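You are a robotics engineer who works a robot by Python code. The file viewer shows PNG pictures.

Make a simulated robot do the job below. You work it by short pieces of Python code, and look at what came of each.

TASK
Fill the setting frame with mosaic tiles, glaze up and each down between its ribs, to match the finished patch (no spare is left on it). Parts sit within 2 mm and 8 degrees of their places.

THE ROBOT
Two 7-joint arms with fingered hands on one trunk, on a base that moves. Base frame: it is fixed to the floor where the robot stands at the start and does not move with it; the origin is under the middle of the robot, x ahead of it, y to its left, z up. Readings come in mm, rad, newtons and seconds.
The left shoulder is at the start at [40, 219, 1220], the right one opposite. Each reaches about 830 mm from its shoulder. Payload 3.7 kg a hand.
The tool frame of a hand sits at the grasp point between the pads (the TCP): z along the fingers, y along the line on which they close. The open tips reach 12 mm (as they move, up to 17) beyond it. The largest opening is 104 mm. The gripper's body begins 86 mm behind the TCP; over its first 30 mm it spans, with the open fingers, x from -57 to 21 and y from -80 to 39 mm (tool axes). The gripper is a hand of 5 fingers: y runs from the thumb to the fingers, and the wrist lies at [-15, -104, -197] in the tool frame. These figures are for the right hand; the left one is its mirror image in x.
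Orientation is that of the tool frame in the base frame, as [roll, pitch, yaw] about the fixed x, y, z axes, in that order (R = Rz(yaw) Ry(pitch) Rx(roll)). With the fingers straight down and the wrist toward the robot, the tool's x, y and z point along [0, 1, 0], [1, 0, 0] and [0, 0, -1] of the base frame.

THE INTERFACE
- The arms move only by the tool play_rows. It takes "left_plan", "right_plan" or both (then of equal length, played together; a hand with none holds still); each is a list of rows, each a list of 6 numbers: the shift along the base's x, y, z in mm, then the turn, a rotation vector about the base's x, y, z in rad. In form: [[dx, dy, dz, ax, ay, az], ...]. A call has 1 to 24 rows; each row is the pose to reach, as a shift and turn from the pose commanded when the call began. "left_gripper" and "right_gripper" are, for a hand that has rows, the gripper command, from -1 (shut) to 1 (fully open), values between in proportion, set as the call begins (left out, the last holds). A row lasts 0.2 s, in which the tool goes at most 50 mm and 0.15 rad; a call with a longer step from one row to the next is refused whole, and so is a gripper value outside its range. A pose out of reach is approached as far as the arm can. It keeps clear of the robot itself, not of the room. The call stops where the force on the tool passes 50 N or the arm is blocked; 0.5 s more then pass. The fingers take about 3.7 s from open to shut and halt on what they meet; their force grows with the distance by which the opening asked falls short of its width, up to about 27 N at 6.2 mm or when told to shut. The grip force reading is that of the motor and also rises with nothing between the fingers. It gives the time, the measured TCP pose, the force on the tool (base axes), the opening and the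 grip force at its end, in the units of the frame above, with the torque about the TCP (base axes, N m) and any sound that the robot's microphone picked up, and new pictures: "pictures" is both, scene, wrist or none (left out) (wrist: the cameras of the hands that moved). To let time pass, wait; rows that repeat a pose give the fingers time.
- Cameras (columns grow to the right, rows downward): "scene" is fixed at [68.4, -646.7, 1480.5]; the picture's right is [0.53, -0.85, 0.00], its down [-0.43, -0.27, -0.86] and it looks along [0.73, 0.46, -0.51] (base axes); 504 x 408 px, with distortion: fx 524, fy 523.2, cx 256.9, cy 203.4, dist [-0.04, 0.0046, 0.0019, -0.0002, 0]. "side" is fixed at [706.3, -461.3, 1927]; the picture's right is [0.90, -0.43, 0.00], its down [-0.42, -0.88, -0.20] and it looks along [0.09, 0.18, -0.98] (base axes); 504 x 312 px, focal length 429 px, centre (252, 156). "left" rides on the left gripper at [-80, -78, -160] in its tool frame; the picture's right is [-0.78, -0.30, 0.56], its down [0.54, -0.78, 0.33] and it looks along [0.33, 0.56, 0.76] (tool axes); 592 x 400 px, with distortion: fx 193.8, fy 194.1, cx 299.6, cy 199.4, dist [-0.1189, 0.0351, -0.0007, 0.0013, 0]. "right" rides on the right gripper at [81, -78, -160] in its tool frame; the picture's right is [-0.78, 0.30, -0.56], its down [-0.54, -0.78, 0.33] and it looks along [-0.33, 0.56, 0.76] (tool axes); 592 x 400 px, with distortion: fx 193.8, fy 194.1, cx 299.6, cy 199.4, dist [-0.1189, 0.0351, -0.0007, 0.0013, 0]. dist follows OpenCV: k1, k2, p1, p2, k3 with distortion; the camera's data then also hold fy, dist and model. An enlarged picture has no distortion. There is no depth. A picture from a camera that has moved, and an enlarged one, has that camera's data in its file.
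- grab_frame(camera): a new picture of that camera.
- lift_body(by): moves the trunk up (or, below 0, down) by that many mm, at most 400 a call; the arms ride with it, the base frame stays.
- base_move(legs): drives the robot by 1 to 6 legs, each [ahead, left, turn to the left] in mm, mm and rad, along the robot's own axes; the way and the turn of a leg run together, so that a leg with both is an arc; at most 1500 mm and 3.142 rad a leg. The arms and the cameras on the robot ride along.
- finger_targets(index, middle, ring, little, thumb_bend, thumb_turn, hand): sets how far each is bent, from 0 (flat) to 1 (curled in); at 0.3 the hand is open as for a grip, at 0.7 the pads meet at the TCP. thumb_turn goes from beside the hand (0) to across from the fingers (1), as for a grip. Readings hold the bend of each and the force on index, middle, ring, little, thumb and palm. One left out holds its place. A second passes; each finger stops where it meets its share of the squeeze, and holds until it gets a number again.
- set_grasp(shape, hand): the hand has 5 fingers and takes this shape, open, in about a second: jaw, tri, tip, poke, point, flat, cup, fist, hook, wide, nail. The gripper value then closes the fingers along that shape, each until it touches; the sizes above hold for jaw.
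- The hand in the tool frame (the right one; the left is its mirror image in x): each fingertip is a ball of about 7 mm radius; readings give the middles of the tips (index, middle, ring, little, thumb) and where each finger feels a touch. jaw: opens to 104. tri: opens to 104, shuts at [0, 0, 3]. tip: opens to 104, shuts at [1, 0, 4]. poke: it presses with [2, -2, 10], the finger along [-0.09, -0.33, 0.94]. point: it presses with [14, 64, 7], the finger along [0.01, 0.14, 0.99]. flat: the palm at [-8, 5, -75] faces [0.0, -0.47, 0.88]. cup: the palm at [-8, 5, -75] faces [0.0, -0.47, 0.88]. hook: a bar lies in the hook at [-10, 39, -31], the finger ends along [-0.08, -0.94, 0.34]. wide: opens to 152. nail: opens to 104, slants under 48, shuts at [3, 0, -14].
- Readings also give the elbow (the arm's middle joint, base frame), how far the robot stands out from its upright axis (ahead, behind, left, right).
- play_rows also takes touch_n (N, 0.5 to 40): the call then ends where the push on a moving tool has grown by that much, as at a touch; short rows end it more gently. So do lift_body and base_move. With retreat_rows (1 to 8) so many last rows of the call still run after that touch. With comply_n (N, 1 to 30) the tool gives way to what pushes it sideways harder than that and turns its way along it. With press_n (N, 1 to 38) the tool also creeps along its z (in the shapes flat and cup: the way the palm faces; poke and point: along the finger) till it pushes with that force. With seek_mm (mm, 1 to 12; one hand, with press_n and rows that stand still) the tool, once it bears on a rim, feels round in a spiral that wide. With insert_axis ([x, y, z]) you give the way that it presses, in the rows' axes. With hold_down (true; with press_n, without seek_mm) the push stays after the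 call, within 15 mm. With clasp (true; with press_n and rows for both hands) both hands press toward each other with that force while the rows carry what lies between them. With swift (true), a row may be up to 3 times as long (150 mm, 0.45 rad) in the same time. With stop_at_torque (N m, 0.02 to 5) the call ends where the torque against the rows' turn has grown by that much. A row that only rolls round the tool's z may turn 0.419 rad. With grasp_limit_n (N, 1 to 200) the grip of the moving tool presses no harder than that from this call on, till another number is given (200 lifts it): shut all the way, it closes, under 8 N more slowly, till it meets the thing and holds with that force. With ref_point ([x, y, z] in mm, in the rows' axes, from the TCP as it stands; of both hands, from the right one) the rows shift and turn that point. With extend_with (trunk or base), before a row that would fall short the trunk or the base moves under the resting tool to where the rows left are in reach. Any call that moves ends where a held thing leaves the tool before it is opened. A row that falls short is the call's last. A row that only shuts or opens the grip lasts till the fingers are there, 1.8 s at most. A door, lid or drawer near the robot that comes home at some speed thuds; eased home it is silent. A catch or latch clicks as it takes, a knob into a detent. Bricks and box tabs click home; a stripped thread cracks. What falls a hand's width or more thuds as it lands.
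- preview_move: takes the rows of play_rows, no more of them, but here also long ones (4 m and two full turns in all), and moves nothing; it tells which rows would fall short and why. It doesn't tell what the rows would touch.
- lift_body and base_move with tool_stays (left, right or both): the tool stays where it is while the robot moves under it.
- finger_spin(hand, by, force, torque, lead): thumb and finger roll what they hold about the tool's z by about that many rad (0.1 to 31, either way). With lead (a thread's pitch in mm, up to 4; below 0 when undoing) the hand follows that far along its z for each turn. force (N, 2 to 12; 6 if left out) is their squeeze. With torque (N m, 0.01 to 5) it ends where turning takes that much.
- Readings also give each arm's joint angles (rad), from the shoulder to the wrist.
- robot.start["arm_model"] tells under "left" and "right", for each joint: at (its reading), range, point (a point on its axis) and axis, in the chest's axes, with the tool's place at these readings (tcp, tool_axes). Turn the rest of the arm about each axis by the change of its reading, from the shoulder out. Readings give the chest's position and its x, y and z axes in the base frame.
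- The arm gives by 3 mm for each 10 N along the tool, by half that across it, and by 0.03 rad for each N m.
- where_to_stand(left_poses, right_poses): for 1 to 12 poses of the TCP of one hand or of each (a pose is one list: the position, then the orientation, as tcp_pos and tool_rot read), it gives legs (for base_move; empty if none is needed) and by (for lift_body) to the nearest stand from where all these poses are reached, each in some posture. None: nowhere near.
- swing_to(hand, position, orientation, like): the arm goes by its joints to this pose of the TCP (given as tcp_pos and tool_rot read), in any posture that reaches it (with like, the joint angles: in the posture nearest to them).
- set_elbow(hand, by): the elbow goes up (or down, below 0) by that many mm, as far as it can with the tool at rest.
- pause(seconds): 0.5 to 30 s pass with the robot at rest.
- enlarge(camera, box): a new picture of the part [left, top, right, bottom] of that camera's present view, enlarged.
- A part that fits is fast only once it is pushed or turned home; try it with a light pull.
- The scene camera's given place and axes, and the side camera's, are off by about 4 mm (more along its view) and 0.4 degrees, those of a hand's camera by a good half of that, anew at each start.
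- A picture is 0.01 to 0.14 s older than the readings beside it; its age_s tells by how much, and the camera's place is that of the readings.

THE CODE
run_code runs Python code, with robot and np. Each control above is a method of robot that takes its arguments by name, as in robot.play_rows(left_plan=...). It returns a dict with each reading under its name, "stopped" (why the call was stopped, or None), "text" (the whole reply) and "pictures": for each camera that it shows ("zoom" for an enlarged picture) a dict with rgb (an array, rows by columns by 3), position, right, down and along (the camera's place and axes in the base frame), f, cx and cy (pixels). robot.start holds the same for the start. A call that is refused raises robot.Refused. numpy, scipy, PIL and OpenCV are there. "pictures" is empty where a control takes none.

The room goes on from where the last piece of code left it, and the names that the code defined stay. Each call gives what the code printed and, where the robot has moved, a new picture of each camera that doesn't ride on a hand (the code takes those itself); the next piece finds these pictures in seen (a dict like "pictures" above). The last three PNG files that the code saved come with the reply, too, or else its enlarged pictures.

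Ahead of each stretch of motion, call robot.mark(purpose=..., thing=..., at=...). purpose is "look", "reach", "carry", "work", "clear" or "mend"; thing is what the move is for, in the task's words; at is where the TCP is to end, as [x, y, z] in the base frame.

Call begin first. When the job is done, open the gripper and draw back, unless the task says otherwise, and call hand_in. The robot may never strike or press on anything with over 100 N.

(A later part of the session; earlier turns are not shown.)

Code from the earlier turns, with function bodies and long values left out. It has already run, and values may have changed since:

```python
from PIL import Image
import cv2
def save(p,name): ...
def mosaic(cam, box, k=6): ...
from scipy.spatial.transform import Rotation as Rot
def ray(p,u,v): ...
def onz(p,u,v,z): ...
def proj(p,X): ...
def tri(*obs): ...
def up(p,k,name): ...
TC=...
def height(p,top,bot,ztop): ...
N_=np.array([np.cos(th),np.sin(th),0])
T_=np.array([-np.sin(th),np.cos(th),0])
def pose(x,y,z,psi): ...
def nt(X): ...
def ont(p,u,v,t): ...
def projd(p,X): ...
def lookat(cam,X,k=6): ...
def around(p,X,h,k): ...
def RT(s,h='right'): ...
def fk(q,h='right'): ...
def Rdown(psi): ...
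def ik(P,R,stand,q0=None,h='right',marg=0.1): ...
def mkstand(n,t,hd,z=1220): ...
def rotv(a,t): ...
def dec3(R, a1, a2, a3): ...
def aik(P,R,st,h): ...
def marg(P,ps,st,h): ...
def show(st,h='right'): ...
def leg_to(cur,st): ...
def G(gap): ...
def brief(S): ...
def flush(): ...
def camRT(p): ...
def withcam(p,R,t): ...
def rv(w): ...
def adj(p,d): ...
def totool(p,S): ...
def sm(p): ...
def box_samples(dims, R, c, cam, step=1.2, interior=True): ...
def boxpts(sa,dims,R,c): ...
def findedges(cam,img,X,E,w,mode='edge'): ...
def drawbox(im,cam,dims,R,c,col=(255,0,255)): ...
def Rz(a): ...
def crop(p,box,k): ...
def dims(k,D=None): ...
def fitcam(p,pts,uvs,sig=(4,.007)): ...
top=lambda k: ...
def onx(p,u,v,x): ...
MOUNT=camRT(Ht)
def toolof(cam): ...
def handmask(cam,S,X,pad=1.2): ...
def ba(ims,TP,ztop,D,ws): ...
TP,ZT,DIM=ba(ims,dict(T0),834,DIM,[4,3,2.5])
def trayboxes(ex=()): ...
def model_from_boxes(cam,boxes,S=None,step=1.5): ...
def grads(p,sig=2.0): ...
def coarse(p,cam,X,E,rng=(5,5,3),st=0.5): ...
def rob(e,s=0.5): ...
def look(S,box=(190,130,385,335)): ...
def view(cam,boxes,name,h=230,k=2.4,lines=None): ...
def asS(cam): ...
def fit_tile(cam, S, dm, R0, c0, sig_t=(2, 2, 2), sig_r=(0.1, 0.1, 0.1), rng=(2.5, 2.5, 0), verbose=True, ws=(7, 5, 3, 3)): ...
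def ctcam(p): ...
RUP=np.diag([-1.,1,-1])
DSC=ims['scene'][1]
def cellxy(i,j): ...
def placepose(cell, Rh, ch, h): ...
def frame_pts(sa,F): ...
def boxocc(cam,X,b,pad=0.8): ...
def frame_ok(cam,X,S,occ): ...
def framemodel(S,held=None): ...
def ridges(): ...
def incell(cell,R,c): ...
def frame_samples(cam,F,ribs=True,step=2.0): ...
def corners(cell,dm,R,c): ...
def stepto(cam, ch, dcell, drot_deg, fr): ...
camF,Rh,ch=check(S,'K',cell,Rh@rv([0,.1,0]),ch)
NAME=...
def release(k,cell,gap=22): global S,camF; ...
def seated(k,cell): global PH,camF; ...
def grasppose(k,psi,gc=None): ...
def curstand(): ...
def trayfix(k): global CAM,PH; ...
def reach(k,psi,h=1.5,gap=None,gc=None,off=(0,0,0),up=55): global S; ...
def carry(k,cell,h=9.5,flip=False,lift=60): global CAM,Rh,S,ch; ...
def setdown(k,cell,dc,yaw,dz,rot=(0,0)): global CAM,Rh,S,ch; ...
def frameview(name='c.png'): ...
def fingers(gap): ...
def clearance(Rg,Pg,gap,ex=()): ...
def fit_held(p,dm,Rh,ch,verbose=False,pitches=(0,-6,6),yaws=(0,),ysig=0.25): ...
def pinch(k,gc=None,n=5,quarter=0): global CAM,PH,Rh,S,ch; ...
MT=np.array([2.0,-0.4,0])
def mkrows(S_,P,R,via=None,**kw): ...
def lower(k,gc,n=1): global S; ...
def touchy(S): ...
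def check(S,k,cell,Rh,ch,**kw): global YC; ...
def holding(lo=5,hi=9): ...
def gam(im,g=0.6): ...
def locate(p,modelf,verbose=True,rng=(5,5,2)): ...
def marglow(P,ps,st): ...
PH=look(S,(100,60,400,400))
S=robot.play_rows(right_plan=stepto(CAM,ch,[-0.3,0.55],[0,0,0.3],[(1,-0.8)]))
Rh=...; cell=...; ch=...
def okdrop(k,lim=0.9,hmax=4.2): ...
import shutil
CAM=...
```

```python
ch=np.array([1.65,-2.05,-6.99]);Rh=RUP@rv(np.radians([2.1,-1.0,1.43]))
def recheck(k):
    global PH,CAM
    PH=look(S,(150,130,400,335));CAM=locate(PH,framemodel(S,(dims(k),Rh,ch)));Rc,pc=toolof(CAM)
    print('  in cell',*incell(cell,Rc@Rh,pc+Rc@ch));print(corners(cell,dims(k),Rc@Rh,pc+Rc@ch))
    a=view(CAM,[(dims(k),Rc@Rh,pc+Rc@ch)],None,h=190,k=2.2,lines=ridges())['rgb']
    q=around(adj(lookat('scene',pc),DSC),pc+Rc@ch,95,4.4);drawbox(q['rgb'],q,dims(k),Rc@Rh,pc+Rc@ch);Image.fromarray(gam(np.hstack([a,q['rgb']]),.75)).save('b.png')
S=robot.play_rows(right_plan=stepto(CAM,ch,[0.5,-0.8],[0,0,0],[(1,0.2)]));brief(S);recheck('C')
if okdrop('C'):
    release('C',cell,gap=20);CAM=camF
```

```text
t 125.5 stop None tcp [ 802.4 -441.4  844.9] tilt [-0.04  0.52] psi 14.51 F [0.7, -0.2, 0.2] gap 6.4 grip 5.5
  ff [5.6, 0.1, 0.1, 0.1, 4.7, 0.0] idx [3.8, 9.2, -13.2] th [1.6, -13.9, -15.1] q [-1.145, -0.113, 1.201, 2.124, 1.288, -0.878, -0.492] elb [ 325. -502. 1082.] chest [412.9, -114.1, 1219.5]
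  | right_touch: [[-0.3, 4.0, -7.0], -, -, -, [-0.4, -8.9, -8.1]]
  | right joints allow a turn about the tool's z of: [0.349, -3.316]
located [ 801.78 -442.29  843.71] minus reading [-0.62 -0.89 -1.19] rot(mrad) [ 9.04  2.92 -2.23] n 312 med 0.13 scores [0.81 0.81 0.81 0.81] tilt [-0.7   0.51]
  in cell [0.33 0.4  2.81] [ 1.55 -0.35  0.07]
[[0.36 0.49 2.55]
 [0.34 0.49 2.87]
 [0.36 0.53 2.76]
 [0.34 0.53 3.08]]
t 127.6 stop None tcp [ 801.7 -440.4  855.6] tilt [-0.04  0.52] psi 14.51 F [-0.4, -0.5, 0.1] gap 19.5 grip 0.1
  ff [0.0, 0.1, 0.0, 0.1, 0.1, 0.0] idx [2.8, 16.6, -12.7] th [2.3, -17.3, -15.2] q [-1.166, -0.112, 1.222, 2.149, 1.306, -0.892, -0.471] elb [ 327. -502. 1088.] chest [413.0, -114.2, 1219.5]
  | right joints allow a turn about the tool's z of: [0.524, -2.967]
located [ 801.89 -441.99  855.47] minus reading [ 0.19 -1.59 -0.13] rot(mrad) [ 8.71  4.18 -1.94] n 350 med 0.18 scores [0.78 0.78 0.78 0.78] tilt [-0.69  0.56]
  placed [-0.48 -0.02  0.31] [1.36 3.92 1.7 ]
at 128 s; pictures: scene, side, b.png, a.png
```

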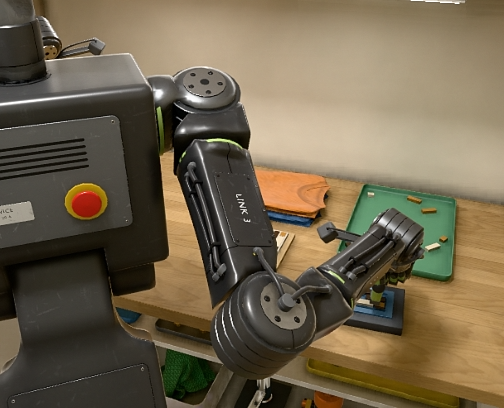

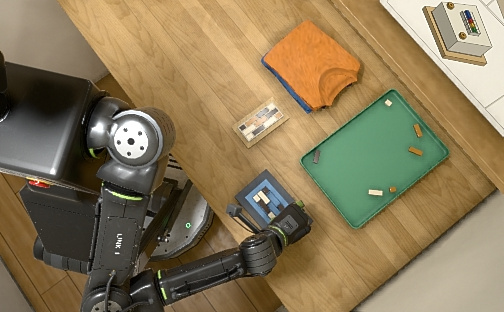

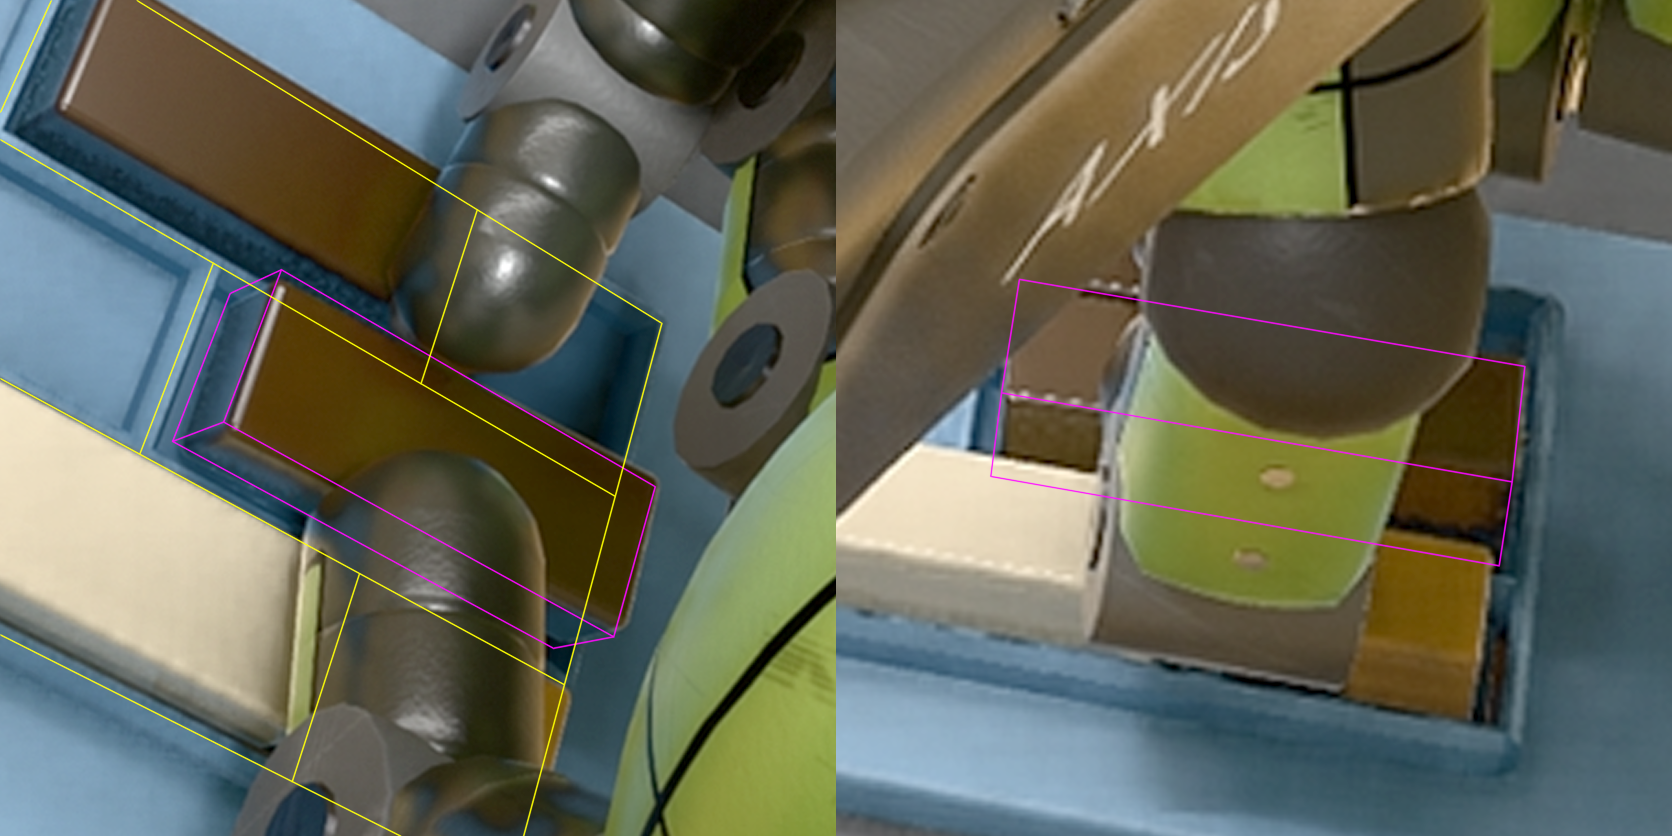

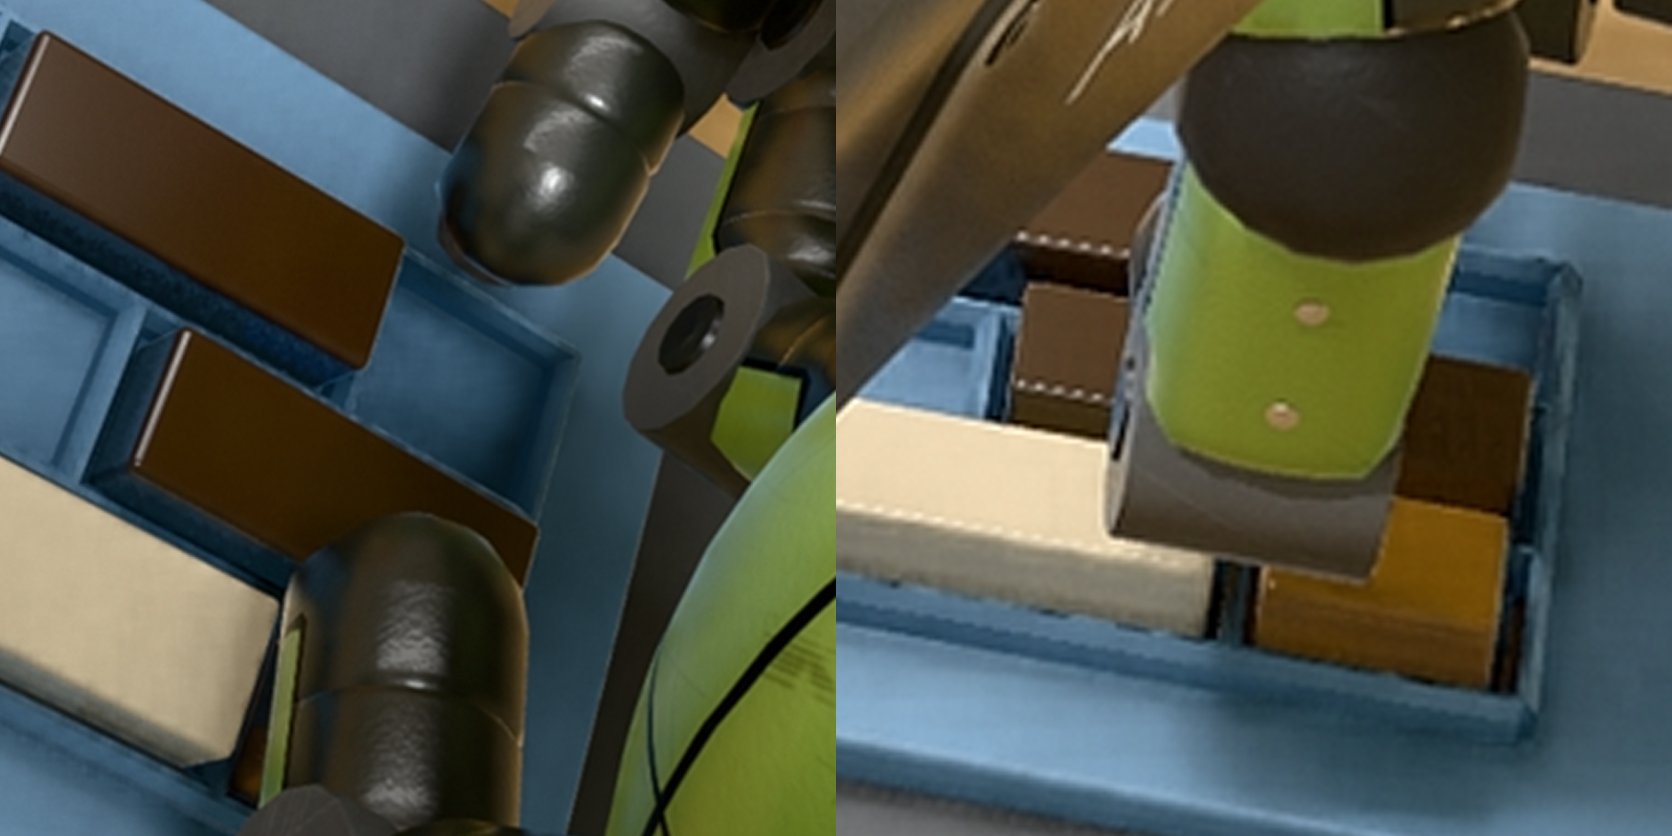

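```python
IT=np.array([2.0,58.8,0.0])
def dirv(deg): return np.array([np.cos(np.radians(deg)),np.sin(np.radians(deg)),0])
Rk=Rdown(16)@rv([np.radians(2),0,0]);print('thumb above index',(Rk@[0,-118,0])[2])
XA=np.r_[TP['A'][:2],836.6]+15.5*dirv(26)
Pg=XA-Rk@IT;pc=toolof(CAM)[1]
robot.mark(purpose='reach',thing='small cream tile',at=Pg.round().tolist())
rows=mkrows(asS(CAM),Pg+[0,0,10],Rk,via=[pc+[0,0,32],Pg+[0,0,52]],vmax=34);print(len(rows),np.array(rows)[:,2]+pc[2])
t=robot.preview_move(right_plan=rows)['text'];print(t)
if t.startswith('every') and (Rk@[0,-118,0])[2]>0:
    S=robot.play_rows(right_plan=rows,right_gripper=1);brief(S)
    PH=look(S,(190,90,420,300));CAM=locate(PH,lambda c:model_from_boxes(c,trayboxes(),S));Rc,pc=toolof(CAM)
    q=around(CAM,pc+Rc@IT,170,3.2)
    for b in trayboxes(): drawbox(q['rgb'],q,*b)
    u=proj(q,pc+Rc@IT);cv2.circle(q['rgb'],tuple(u.round().astype(int).tolist()),int(7.5*q['f']/np.linalg.norm(IT-MOUNT[1])),(255,255,0),1);save(q,'a.png');a_,b_=frameview('c.png')
```

```text
thumb above index 4.118140610895099
17 [858.72 866.35 873.56 879.24 883.53 886.4  888.04 888.88 889.1  888.54 886.86 883.48 877.98 870.36 860.71 851.92 848.64]
every row is in reach
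right fingertips at the last pose, as now bent (base frame): [[1163.0, -284.0, 861.0], [1147.0, -300.0, 897.0], [1148.0, -317.0, 905.0], [1151.0, -329.0, 911.0], [1130.0, -295.0, 864.0]]
t 131.8 stop None tcp [1145.8 -291.4  848.2] tilt [-0.98 -0.87] psi 15.48 F [-0.1, 0.6, 0.0] gap 98.4 grip 0.1
  ff [0.0, 0.0, 0.0, 0.1, 0.0, 0.0] idx [-0.1, 57.9, 1.5] th [0.4, -58.8, 2.0] q [-0.309, 0.831, 0.73, 1.429, 0.791, -1.094, 0.042] elb [ 676. -545. 1024.] chest [415.4, -111.7, 1218.1]
  | right joints allow a turn about the tool's z of: [2.269, -1.222]
located [1147.57 -294.15  848.91] minus reading [ 1.77 -2.75  0.71] rot(mrad) [ 5.8  -0.65 -0.67] n 65 med 0.22 scores [0.73 0.73 0.73 0.73] tilt [-1.34 -0.99]
at 132 s; pictures: scene, side, a.png, c.png
```

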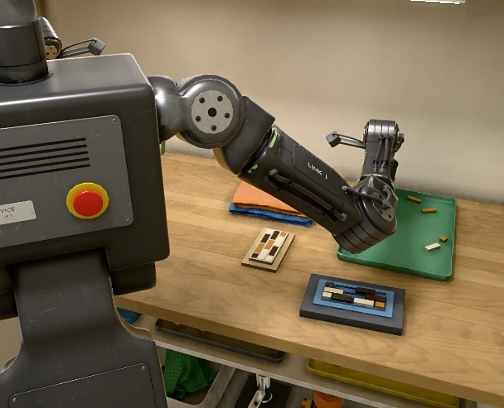

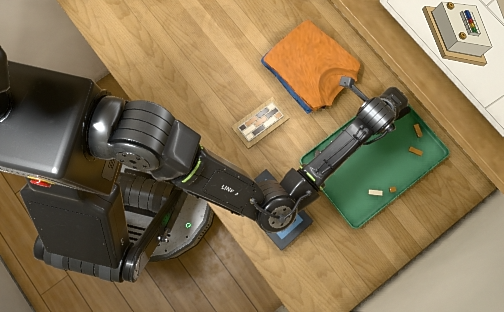

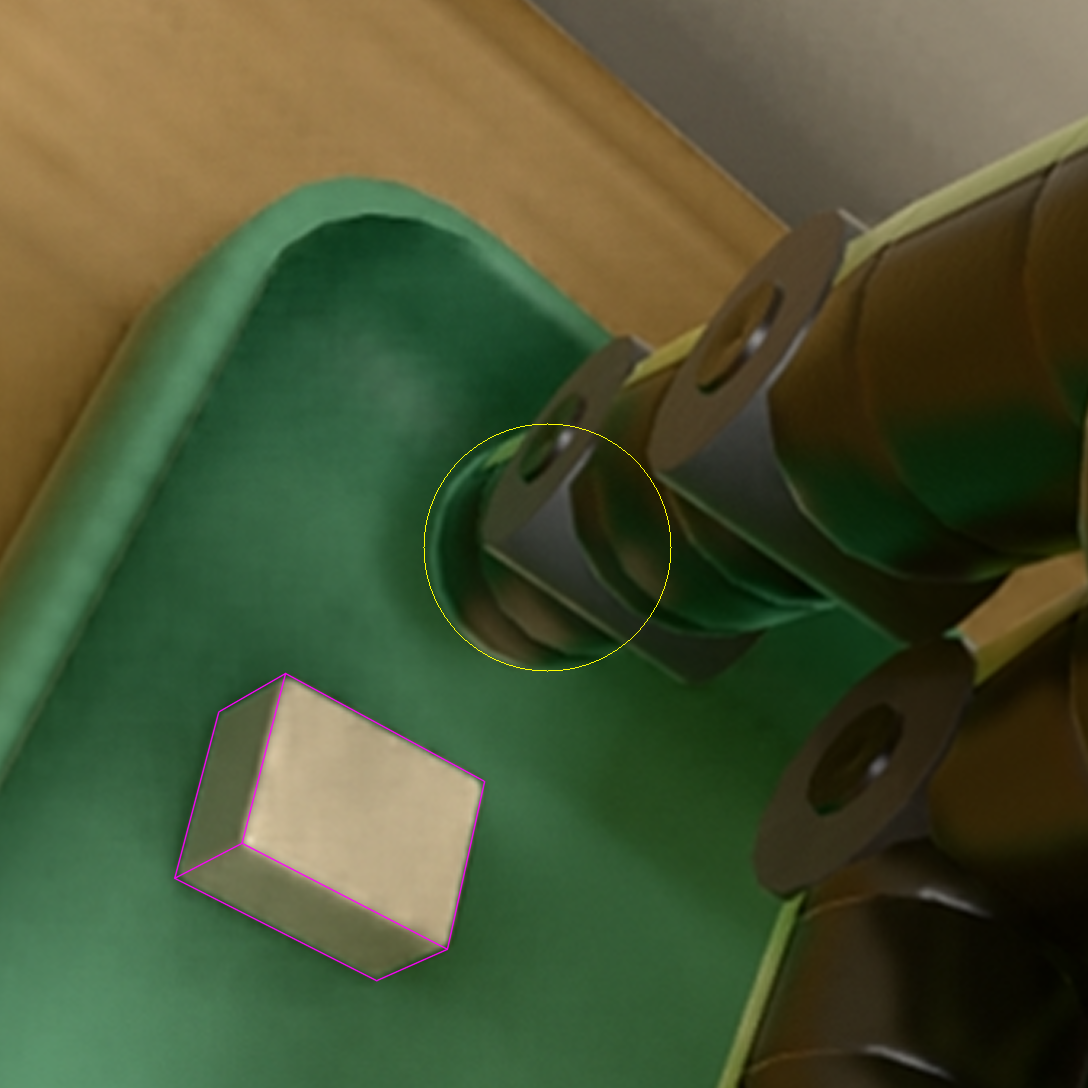

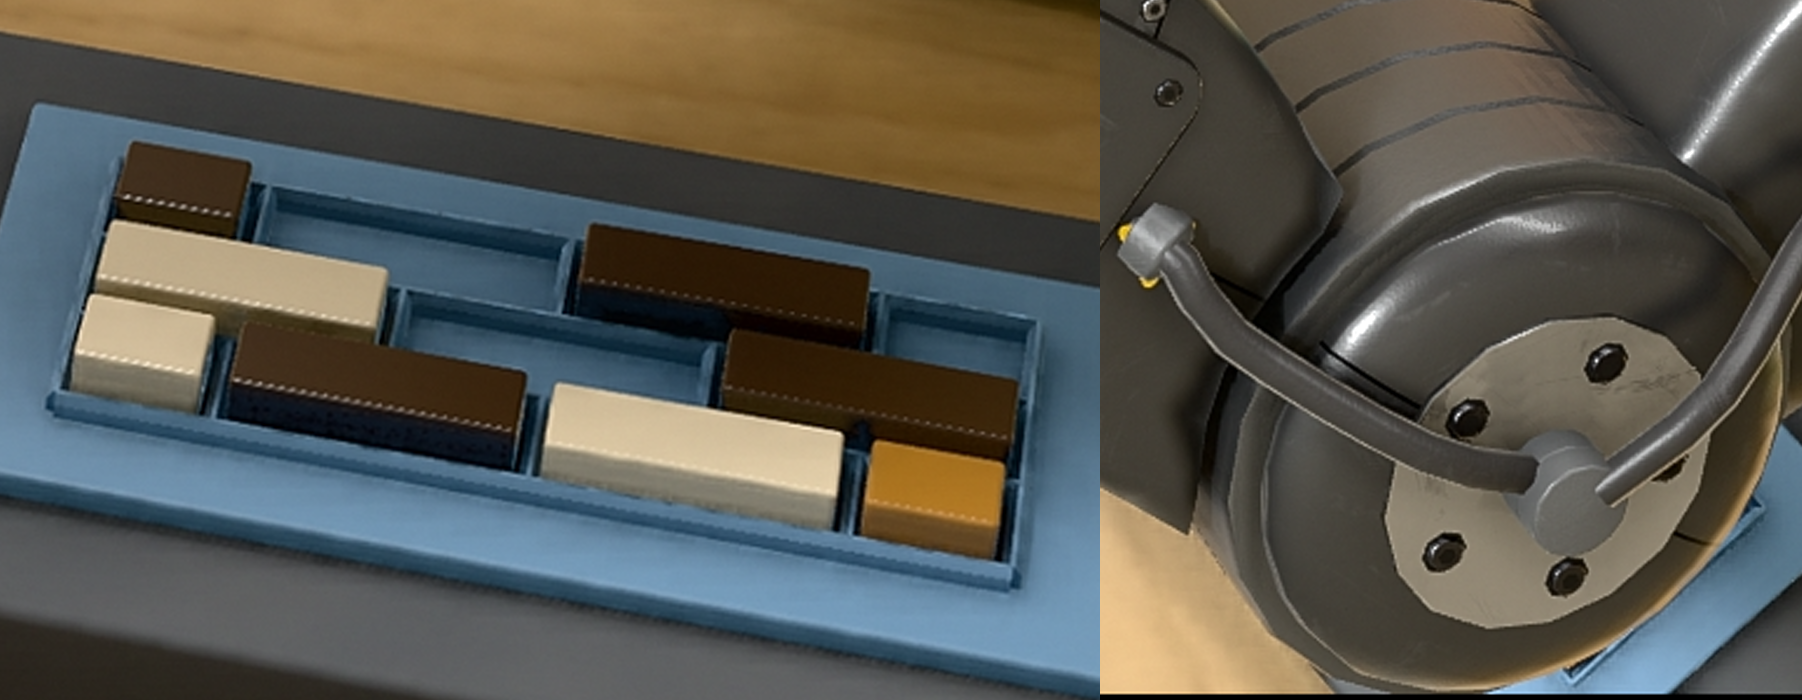

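```python
IT=np.array([2.0,59.1,0.0])
def rake(k,deg,back,L,z=836.3):
    global S,CAM,PH
    Rc,pc=toolof(CAM);X0=pc+Rc@IT;X1=np.r_[TP[k][:2],z]+back*dirv(deg);d=X1-X0;print('to start',d)
    pts=[d*[.8,.8,.15],d*[1,1,.55],d*[1,1,.9],d]
    n=int(np.ceil(L/4.5))+1;u=np.arange(1,n+1)/n;pts+=[d-dirv(deg)*L*(0.5*x+0.5*(3*x*x-2*x**3)) for x in u]
    robot.mark(purpose='work',thing=NAME[TC[k][0]],at=(pc+pts[-1]).round().tolist())
    S=robot.play_rows(right_plan=[np.round(p,2).tolist()+[0,0,0] for p in pts]);brief(S)
    PH=look(S,(190,90,420,300));R_,t_=camRT(CAM);CAM=withcam(PH,R_,t_+pts[-1])
    c0=np.r_[TP[k][:2],ZT-DIM[3]/2]-dirv(deg)*(L-back+12.6);Rc,pc=toolof(CAM)
    q=around(CAM,pc+Rc@IT,170,3.2);drawbox(q['rgb'],q,dims(k),Rz(TP[k][2]),c0);save(q,'a.png');return q,c0
q,c0=rake('A',25,15,19)
```

```text
to start [ -0.09   1.16 -10.98]
t 134.3 stop None tcp [1129.2 -299.   837. ] tilt [-0.98 -0.87] psi 15.48 F [0.6, -0.2, 0.2] gap 98.4 grip 0.1
  ff [0.1, 0.1, 0.0, 0.0, 0.1, 0.1] idx [-0.1, 57.9, 1.5] th [0.4, -58.8, 2.0] q [-0.365, 0.778, 0.764, 1.484, 0.78, -1.082, 0.038] elb [ 656. -550. 1012.] chest [415.2, -111.8, 1218.1]
  | right joints allow a turn about the tool's z of: [2.443, -1.396]
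at 134 s; pictures: scene, side, a.png
```

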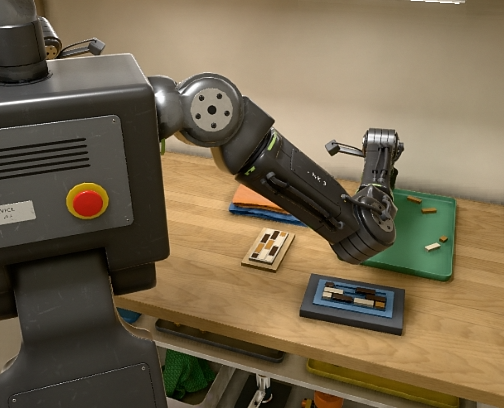

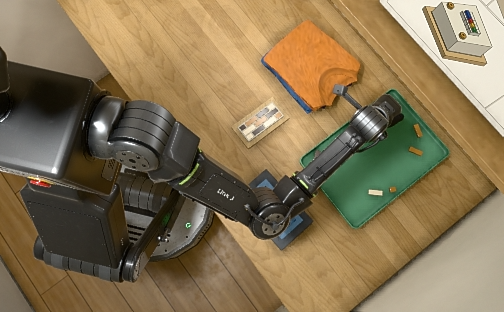

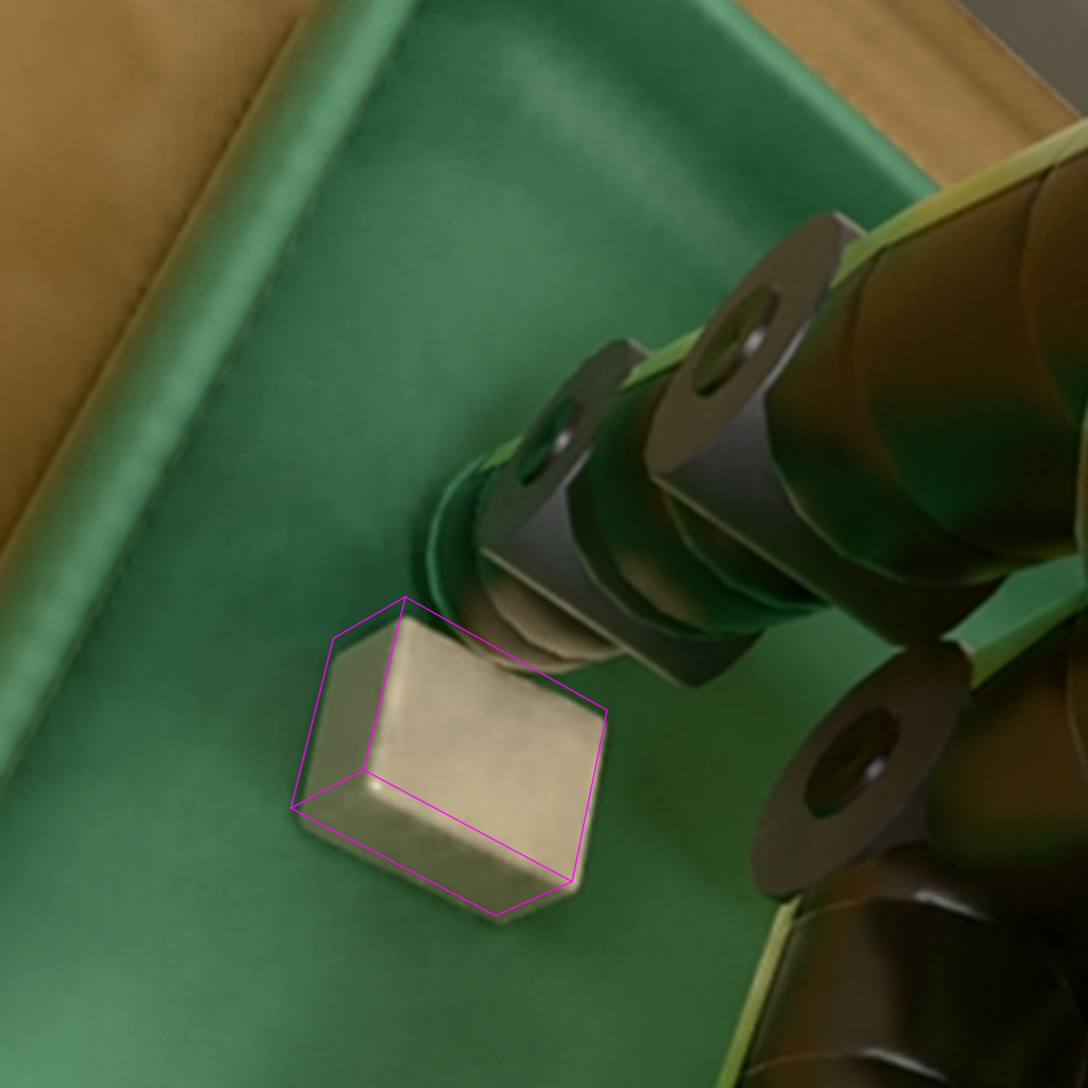

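```python
def refit(k,cam,S_,c0,yaws=(0,-12,12,-24,24),ws=(7,5,3,3)):
    best=[]
    for ya in yaws:
        R,c=fit_tile(cam,S_,dims(k),Rz(TP[k][2]+np.radians(ya)),c0,sig_t=(4,4,.02),sig_r=(.001,.001,.3),rng=(4,4,0),verbose=False,ws=ws)
        sa=box_samples(dims(k),R,c,cam,step=0.6);X=boxpts(sa,dims(k),R,c);uv,n,ok=findedges(cam,sm(cam),X,sa[:,3:6]@R.T,3);e=((proj(cam,X)-uv)*n).sum(1)
        best.append((np.mean(ok*np.exp(-(e/1.0)**2)),R,c))
    sc,R,c=max(best,key=lambda a:a[0]);TP[k]=np.r_[c[:2],np.arctan2(R[1,0],R[0,0])];print(k,'now',nt(c),np.degrees(TP[k][2]),'score',round(sc,2))
refit('A',CAM,None,c0);print(clearance(*grasppose('A',23,[1,0,-8]),17))
XD=np.r_[TP['D'][:2],836.3]+14.3*dirv(-7.9);print(nt(XD));Rc,pc=toolof(CAM);Pg=XD-Rc@IT
robot.mark(purpose='reach',thing='long ochre tile',at=Pg.round().tolist())
rows=mkrows(asS(CAM),Pg+[0,0,10],Rc,via=[pc+[2,1,20],Pg+[0,0,22]],vmax=26)
S=robot.play_rows(right_plan=rows);brief(S)
PH=look(S,(190,90,420,300));CAM=locate(PH,lambda c:model_from_boxes(c,trayboxes(ex='A'),S));Rc,pc=toolof(CAM)
def rimview():
    q=around(CAM,pc+Rc@IT,190,3)
    for b in trayboxes(): drawbox(q['rgb'],q,*b)
    for dn in (-1.5,1.5):
        P=np.array([(1148-(t+498)*.018+dn)*N_+t*T_+[0,0,841] for t in (-520,-690)]);w=proj(q,P).round().astype(int);cv2.line(q['rgb'],tuple(w[0].tolist()),tuple(w[1].tolist()),(255,255,0),1)
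    u=proj(q,pc+Rc@IT);cv2.circle(q['rgb'],tuple(u.round().astype(int).tolist()),int(7.2*q['f']/np.linalg.norm(IT-MOUNT[1])),(255,255,0),1);save(q,'a.png');print('index at',nt(pc+Rc@IT))
rimview()
```

```text
A now [1096.07 -511.91  830.12] -65.26780396639558 score 0.73
{'A': 3.0}
[1139.64 -617.75  836.3 ]
t 136.1 stop None tcp [1180.1 -399.7  847. ] tilt [-1.01 -0.76] psi 15.6 F [-0.2, -0.5, -0.3] gap 98.4 grip 0.0
  ff [0.1, 0.0, 0.0, 0.0, 0.1, 0.0] idx [-0.1, 57.9, 1.5] th [0.4, -58.8, 2.0] q [-0.307, 0.946, 0.862, 1.025, 1.021, -1.016, -0.361] elb [ 697. -562. 1049.] chest [415.6, -112.1, 1218.1]
  | right joints allow a turn about the tool's z of: [1.92, -0.524]
located [1180.5  -402.26  847.62] minus reading [ 0.4  -2.56  0.62] rot(mrad) [ 3.73 -0.8   0.05] n 101 med 0.25 scores [0.73 0.73 0.73 0.73] tilt [-1.29 -0.99]
index at [1138.65 -617.42  846.04]
at 136 s; pictures: scene, side, a.png
```

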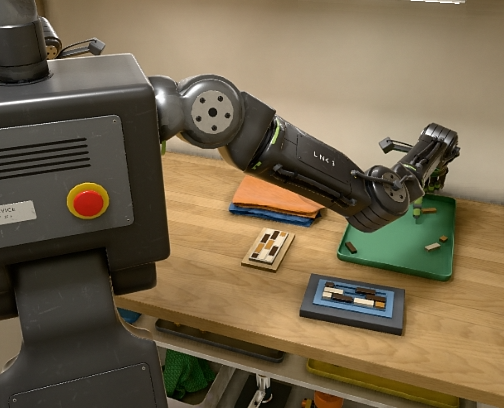

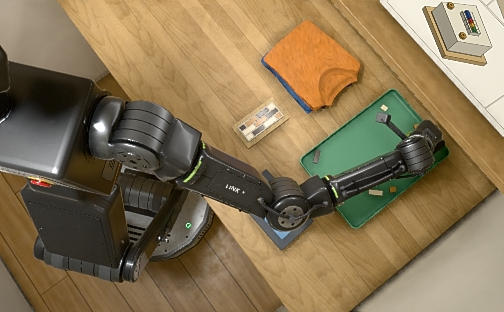

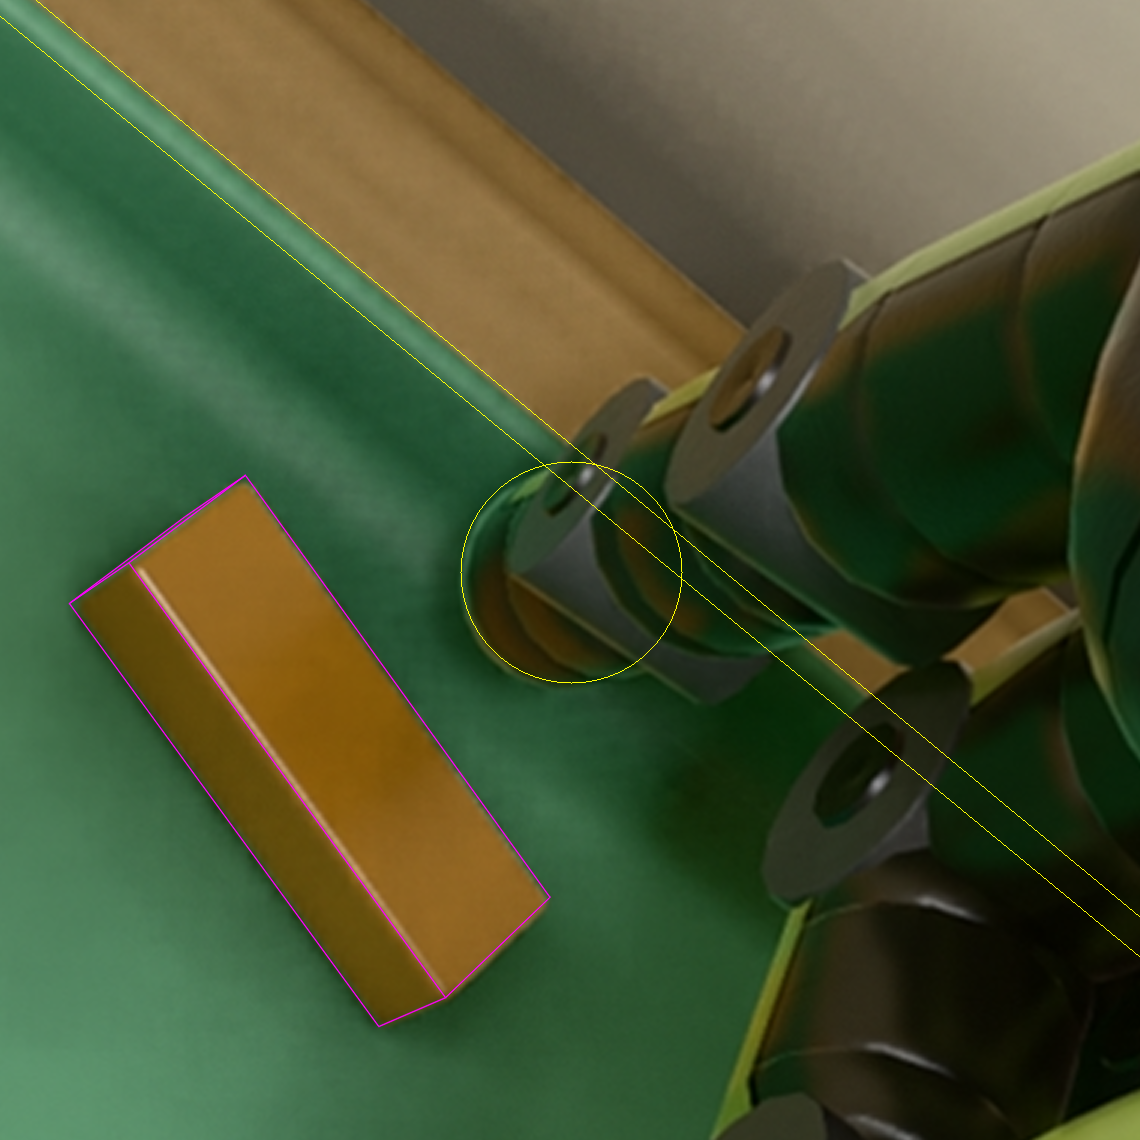

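```python
q,c0=rake('D',-7.9,14.0,30)
refit('D',CAM,None,c0)
for ps in (-8,0,8): print(ps,clearance(*grasppose('D',ps,[1,0,-8]),19))
```

```text
to start [ 0.74 -0.09 -9.74]
t 138.9 stop None tcp [1152.9 -395.9  838.6] tilt [-0.98 -0.87] psi 15.48 F [0.5, 0.8, -0.3] gap 98.4 grip 0.0
  ff [0.0, 0.0, 0.0, 0.0, 0.0, 0.1] idx [-0.1, 57.9, 1.5] th [0.4, -58.8, 2.0] q [-0.405, 0.852, 0.929, 1.187, 0.983, -1.03, -0.298] elb [ 662. -565. 1032.] chest [415.3, -112.1, 1218.1]
  | right joints allow a turn about the tool's z of: [2.269, -0.698]
D now [1098.1  -603.79  830.12] 83.2287419010551 score 0.88
-8 {'D': 4.0}
0 {'D': 3.7}
8 {'D': 2.9}
at 139 s; pictures: scene, side, a.png
```

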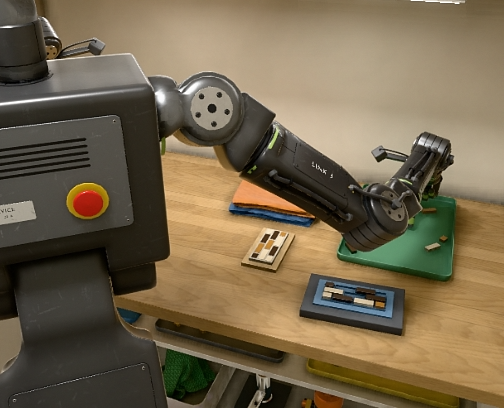

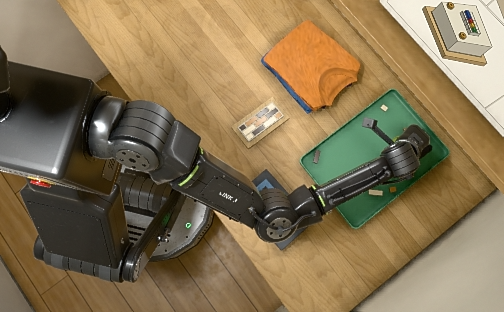

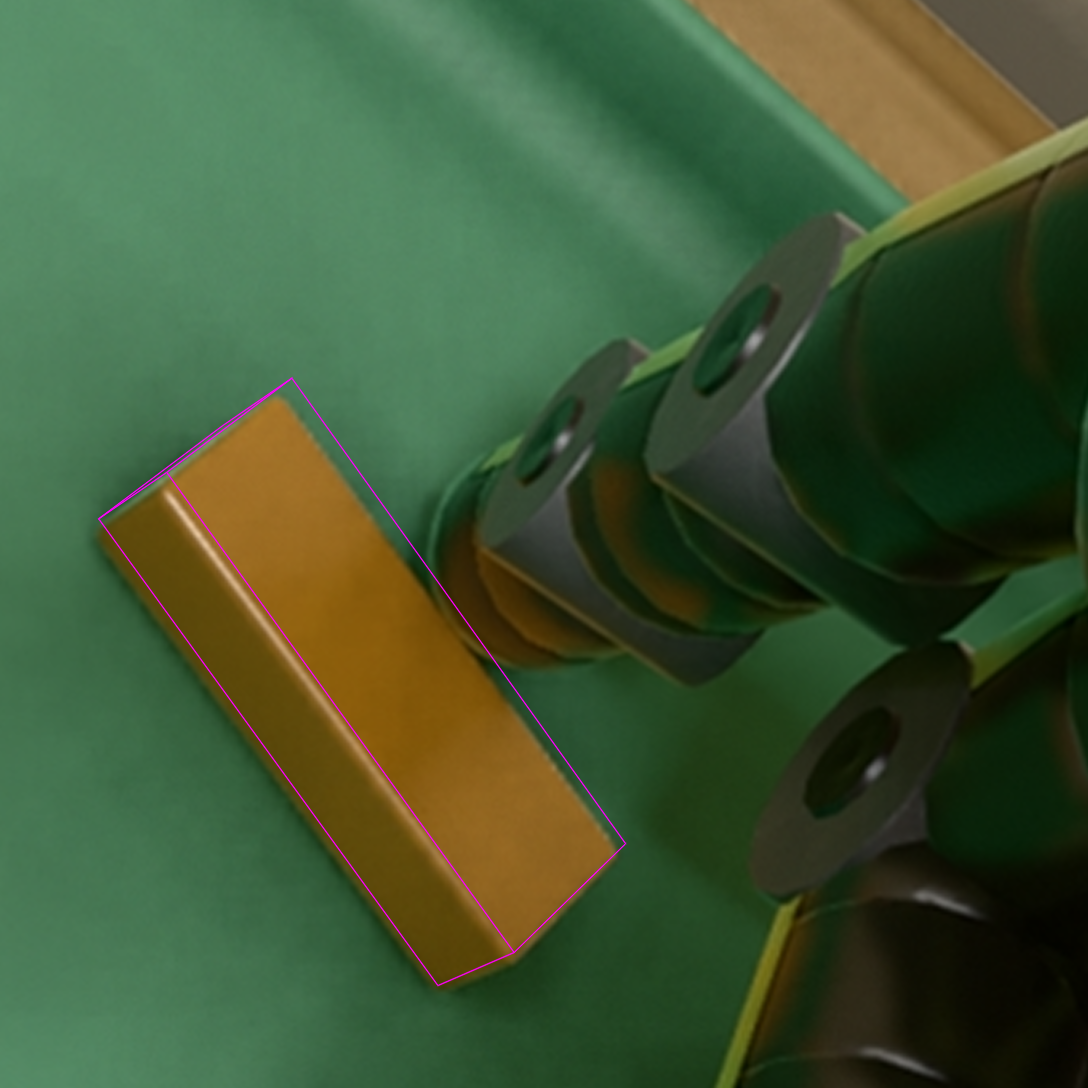

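```python
Rc,pc=toolof(CAM);gcD=[0.9,-0.2,-7.9];Rg,Pg=grasppose('D',0,gcD)
robot.mark(purpose='reach',thing='long ochre tile',at=Pg.round().tolist())
n=15;u=np.arange(1,n+1)/n;f=1-(1-u)**1.6;d=Pg+Rg@MT-pc-Rc@MT;w=Rot.from_matrix(Rg@Rc.T).as_rotvec()
zs=np.interp(np.arange(n),[0,1,2,6,10,14],[845,851,853,853,849,841])-pc[2]
S=robot.play_rows(right_plan=np.c_[f[:,None]*d[:2],zs,f[:,None]*w].round(4).tolist(),right_gripper=G(19));brief(S);trayfix('D')
if S['right_finger_gap']<22:
    lower('D',gcD,n=4);print(clearance(*toolof(CAM),19))
```

```text
t 142.3 stop None tcp [1196.  -376.9  840.4] tilt [-0.03  0.11] psi 0.47 F [0.9, -1.0, -0.1] gap 20.0 grip 0.0
  ff [0.0, 0.0, 0.0, 0.0, 0.1, 0.0] idx [3.0, 17.2, -14.5] th [2.3, -17.2, -15.1] q [-0.222, 0.908, 0.761, 1.101, 0.744, -0.984, 0.075] elb [ 701. -545. 1035.] chest [415.6, -111.9, 1218.1]
  | right joints allow a turn about the tool's z of: [1.571, -0.698]
located [1197.56 -379.86  839.59] minus reading [ 1.56 -2.96 -0.81] rot(mrad) [ 5.59 -1.91 -3.57] n 74 med 0.53 scores [0.48 0.48 0.47 0.47] tilt [-0.41 -0.05]
  tile centre in ct [ 0.9  -3.01  9.49]
t 143.4 stop None tcp [1193.1 -377.8  822.8] tilt [-0.04  0.11] psi 0.58 F [-0.2, -0.2, -0.4] gap 20.0 grip 0.1
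  ff [0.0, 0.0, 0.0, 0.0, 0.1, 0.0] idx [3.0, 17.2, -14.5] th [2.3, -17.2, -15.1] q [-0.211, 0.887, 0.745, 1.075, 0.738, -0.946, 0.061] elb [ 702. -541. 1030.] chest [415.6, -111.9, 1218.1]
  | right joints allow a turn about the tool's z of: [1.571, -0.698]
located [1194.82 -380.25  822.85] minus reading [ 1.72 -2.45  0.05] rot(mrad) [ 6.02 -2.39 -4.14] n 86 med 0.49 scores [0.49 0.49 0.49 0.49] tilt [-0.43 -0.06]
  tile centre in ct [ 1.25 -0.39 -7.27]
{'D': 4.3}
at 143 s; pictures: scene, side, a.png
```

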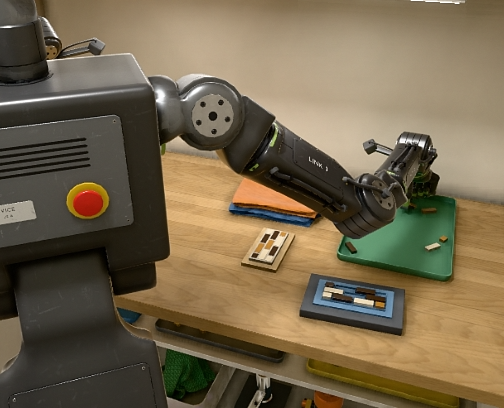

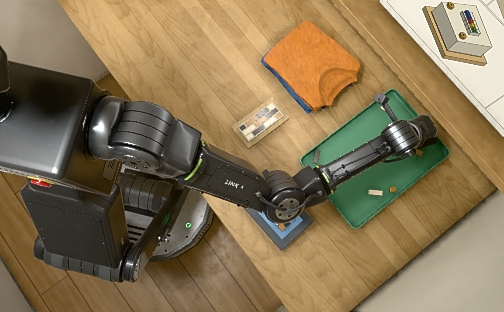

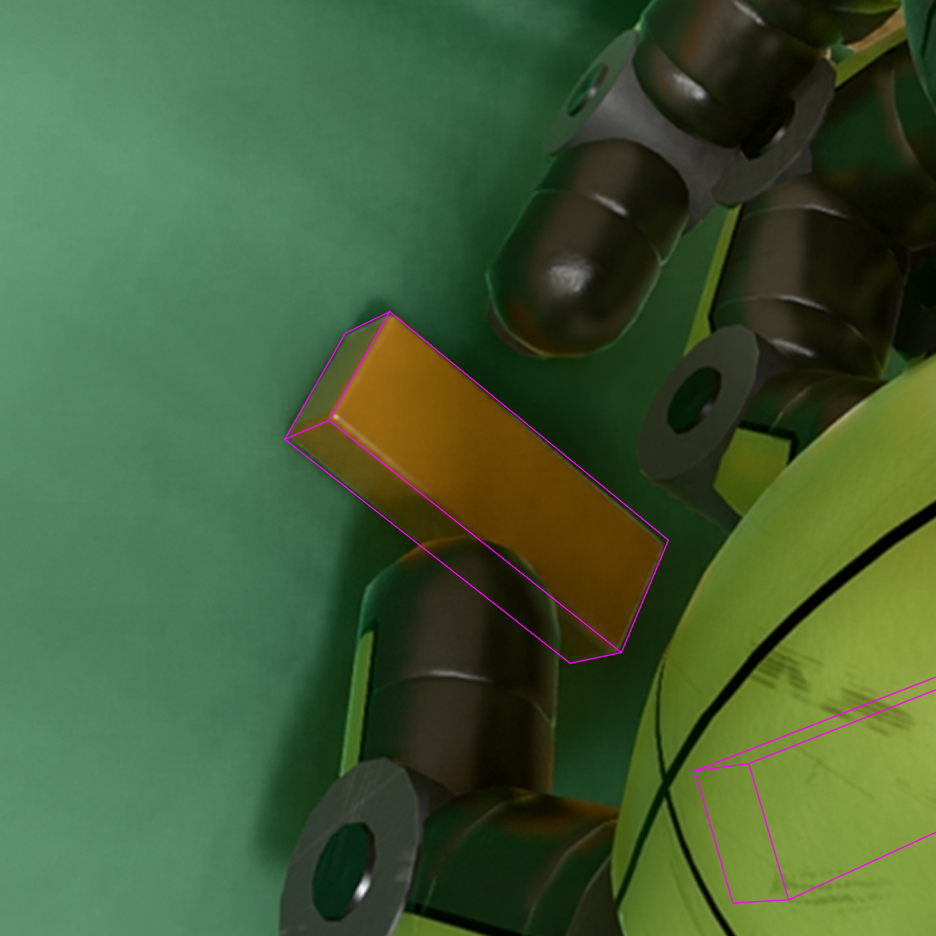

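```python
YC=-2.0;pinch('D',[1.0,-0.8,-8.1])
if holding():
    ch=np.array([ch[0],-2.0,-7.6]);Rh=RUP@Rz(np.radians(1.5));cell=(-1,1);carry('D',cell,h=12.5)
```

```text
t 145.2 stop None tcp [1193.2 -377.4  822.6] tilt [-0.04  0.11] psi 0.58 F [0.6, 0.3, 1.2] gap 7.6 grip 5.3
  ff [4.2, 0.0, 0.0, 0.1, 4.3, 0.0] idx [2.6, 10.0, -13.9] th [2.3, -12.9, -14.6] q [-0.209, 0.887, 0.744, 1.073, 0.738, -0.944, 0.061] elb [ 702. -541. 1030.] chest [415.4, -111.9, 1218.1]
  | right_touch: [[-1.0, 3.4, -7.7], -, -, -, [-0.8, -7.4, -7.4]]
  | right joints allow a turn about the tool's z of: [1.571, -0.698]
  held: centre [ 0.92 -1.99 -8.07] rot [ 0.77 -0.84 -3.4 ] score 0.88 [0.88, 0.88, 0.88, 0.88]
t 150.0 stop None tcp [ 798.5 -379.3  853.3] tilt [0.87 0.45] psi 13.82 F [-0.5, 0.4, 0.5] gap 7.3 grip 5.0
  ff [4.3, 0.1, 0.0, 0.0, 4.3, 0.0] idx [2.6, 10.0, -13.9] th [1.6, -12.8, -15.0] q [-1.152, -0.161, 1.096, 2.328, 1.059, -0.855, -0.255] elb [ 316. -492. 1082.] chest [413.9, -113.0, 1219.0]
  | right_touch: [[-1.3, 3.9, -8.2], -, -, -, [-3.4, -8.4, -7.9]]
  | right joints allow a turn about the tool's z of: [0.175, -3.665]
  YC -2.125
  held: centre [ 0.33 -2.14 -8.17] rot [ 3.15 -0.52  2.91] score 0.81 [0.8, 0.8, 0.75, 0.71]
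located [ 798.17 -381.74  853.84] minus reading [-0.33 -2.44  0.54] rot(mrad) [ 7.98 -5.52  2.25] n 122 med 0.27 scores [0.7  0.7  0.7  0.64] tilt [ 0.44 -0.01]
  in cell [-0.64 -2.12 14.07] [ 3.55 -0.71  0.73]
[[-0.51 -2.09 13.49]
 [-0.67 -2.11 14.23]
 [-0.52 -1.66 13.93]
 [-0.67 -1.68 14.67]]
at 150 s; pictures: scene, side, a.png
```

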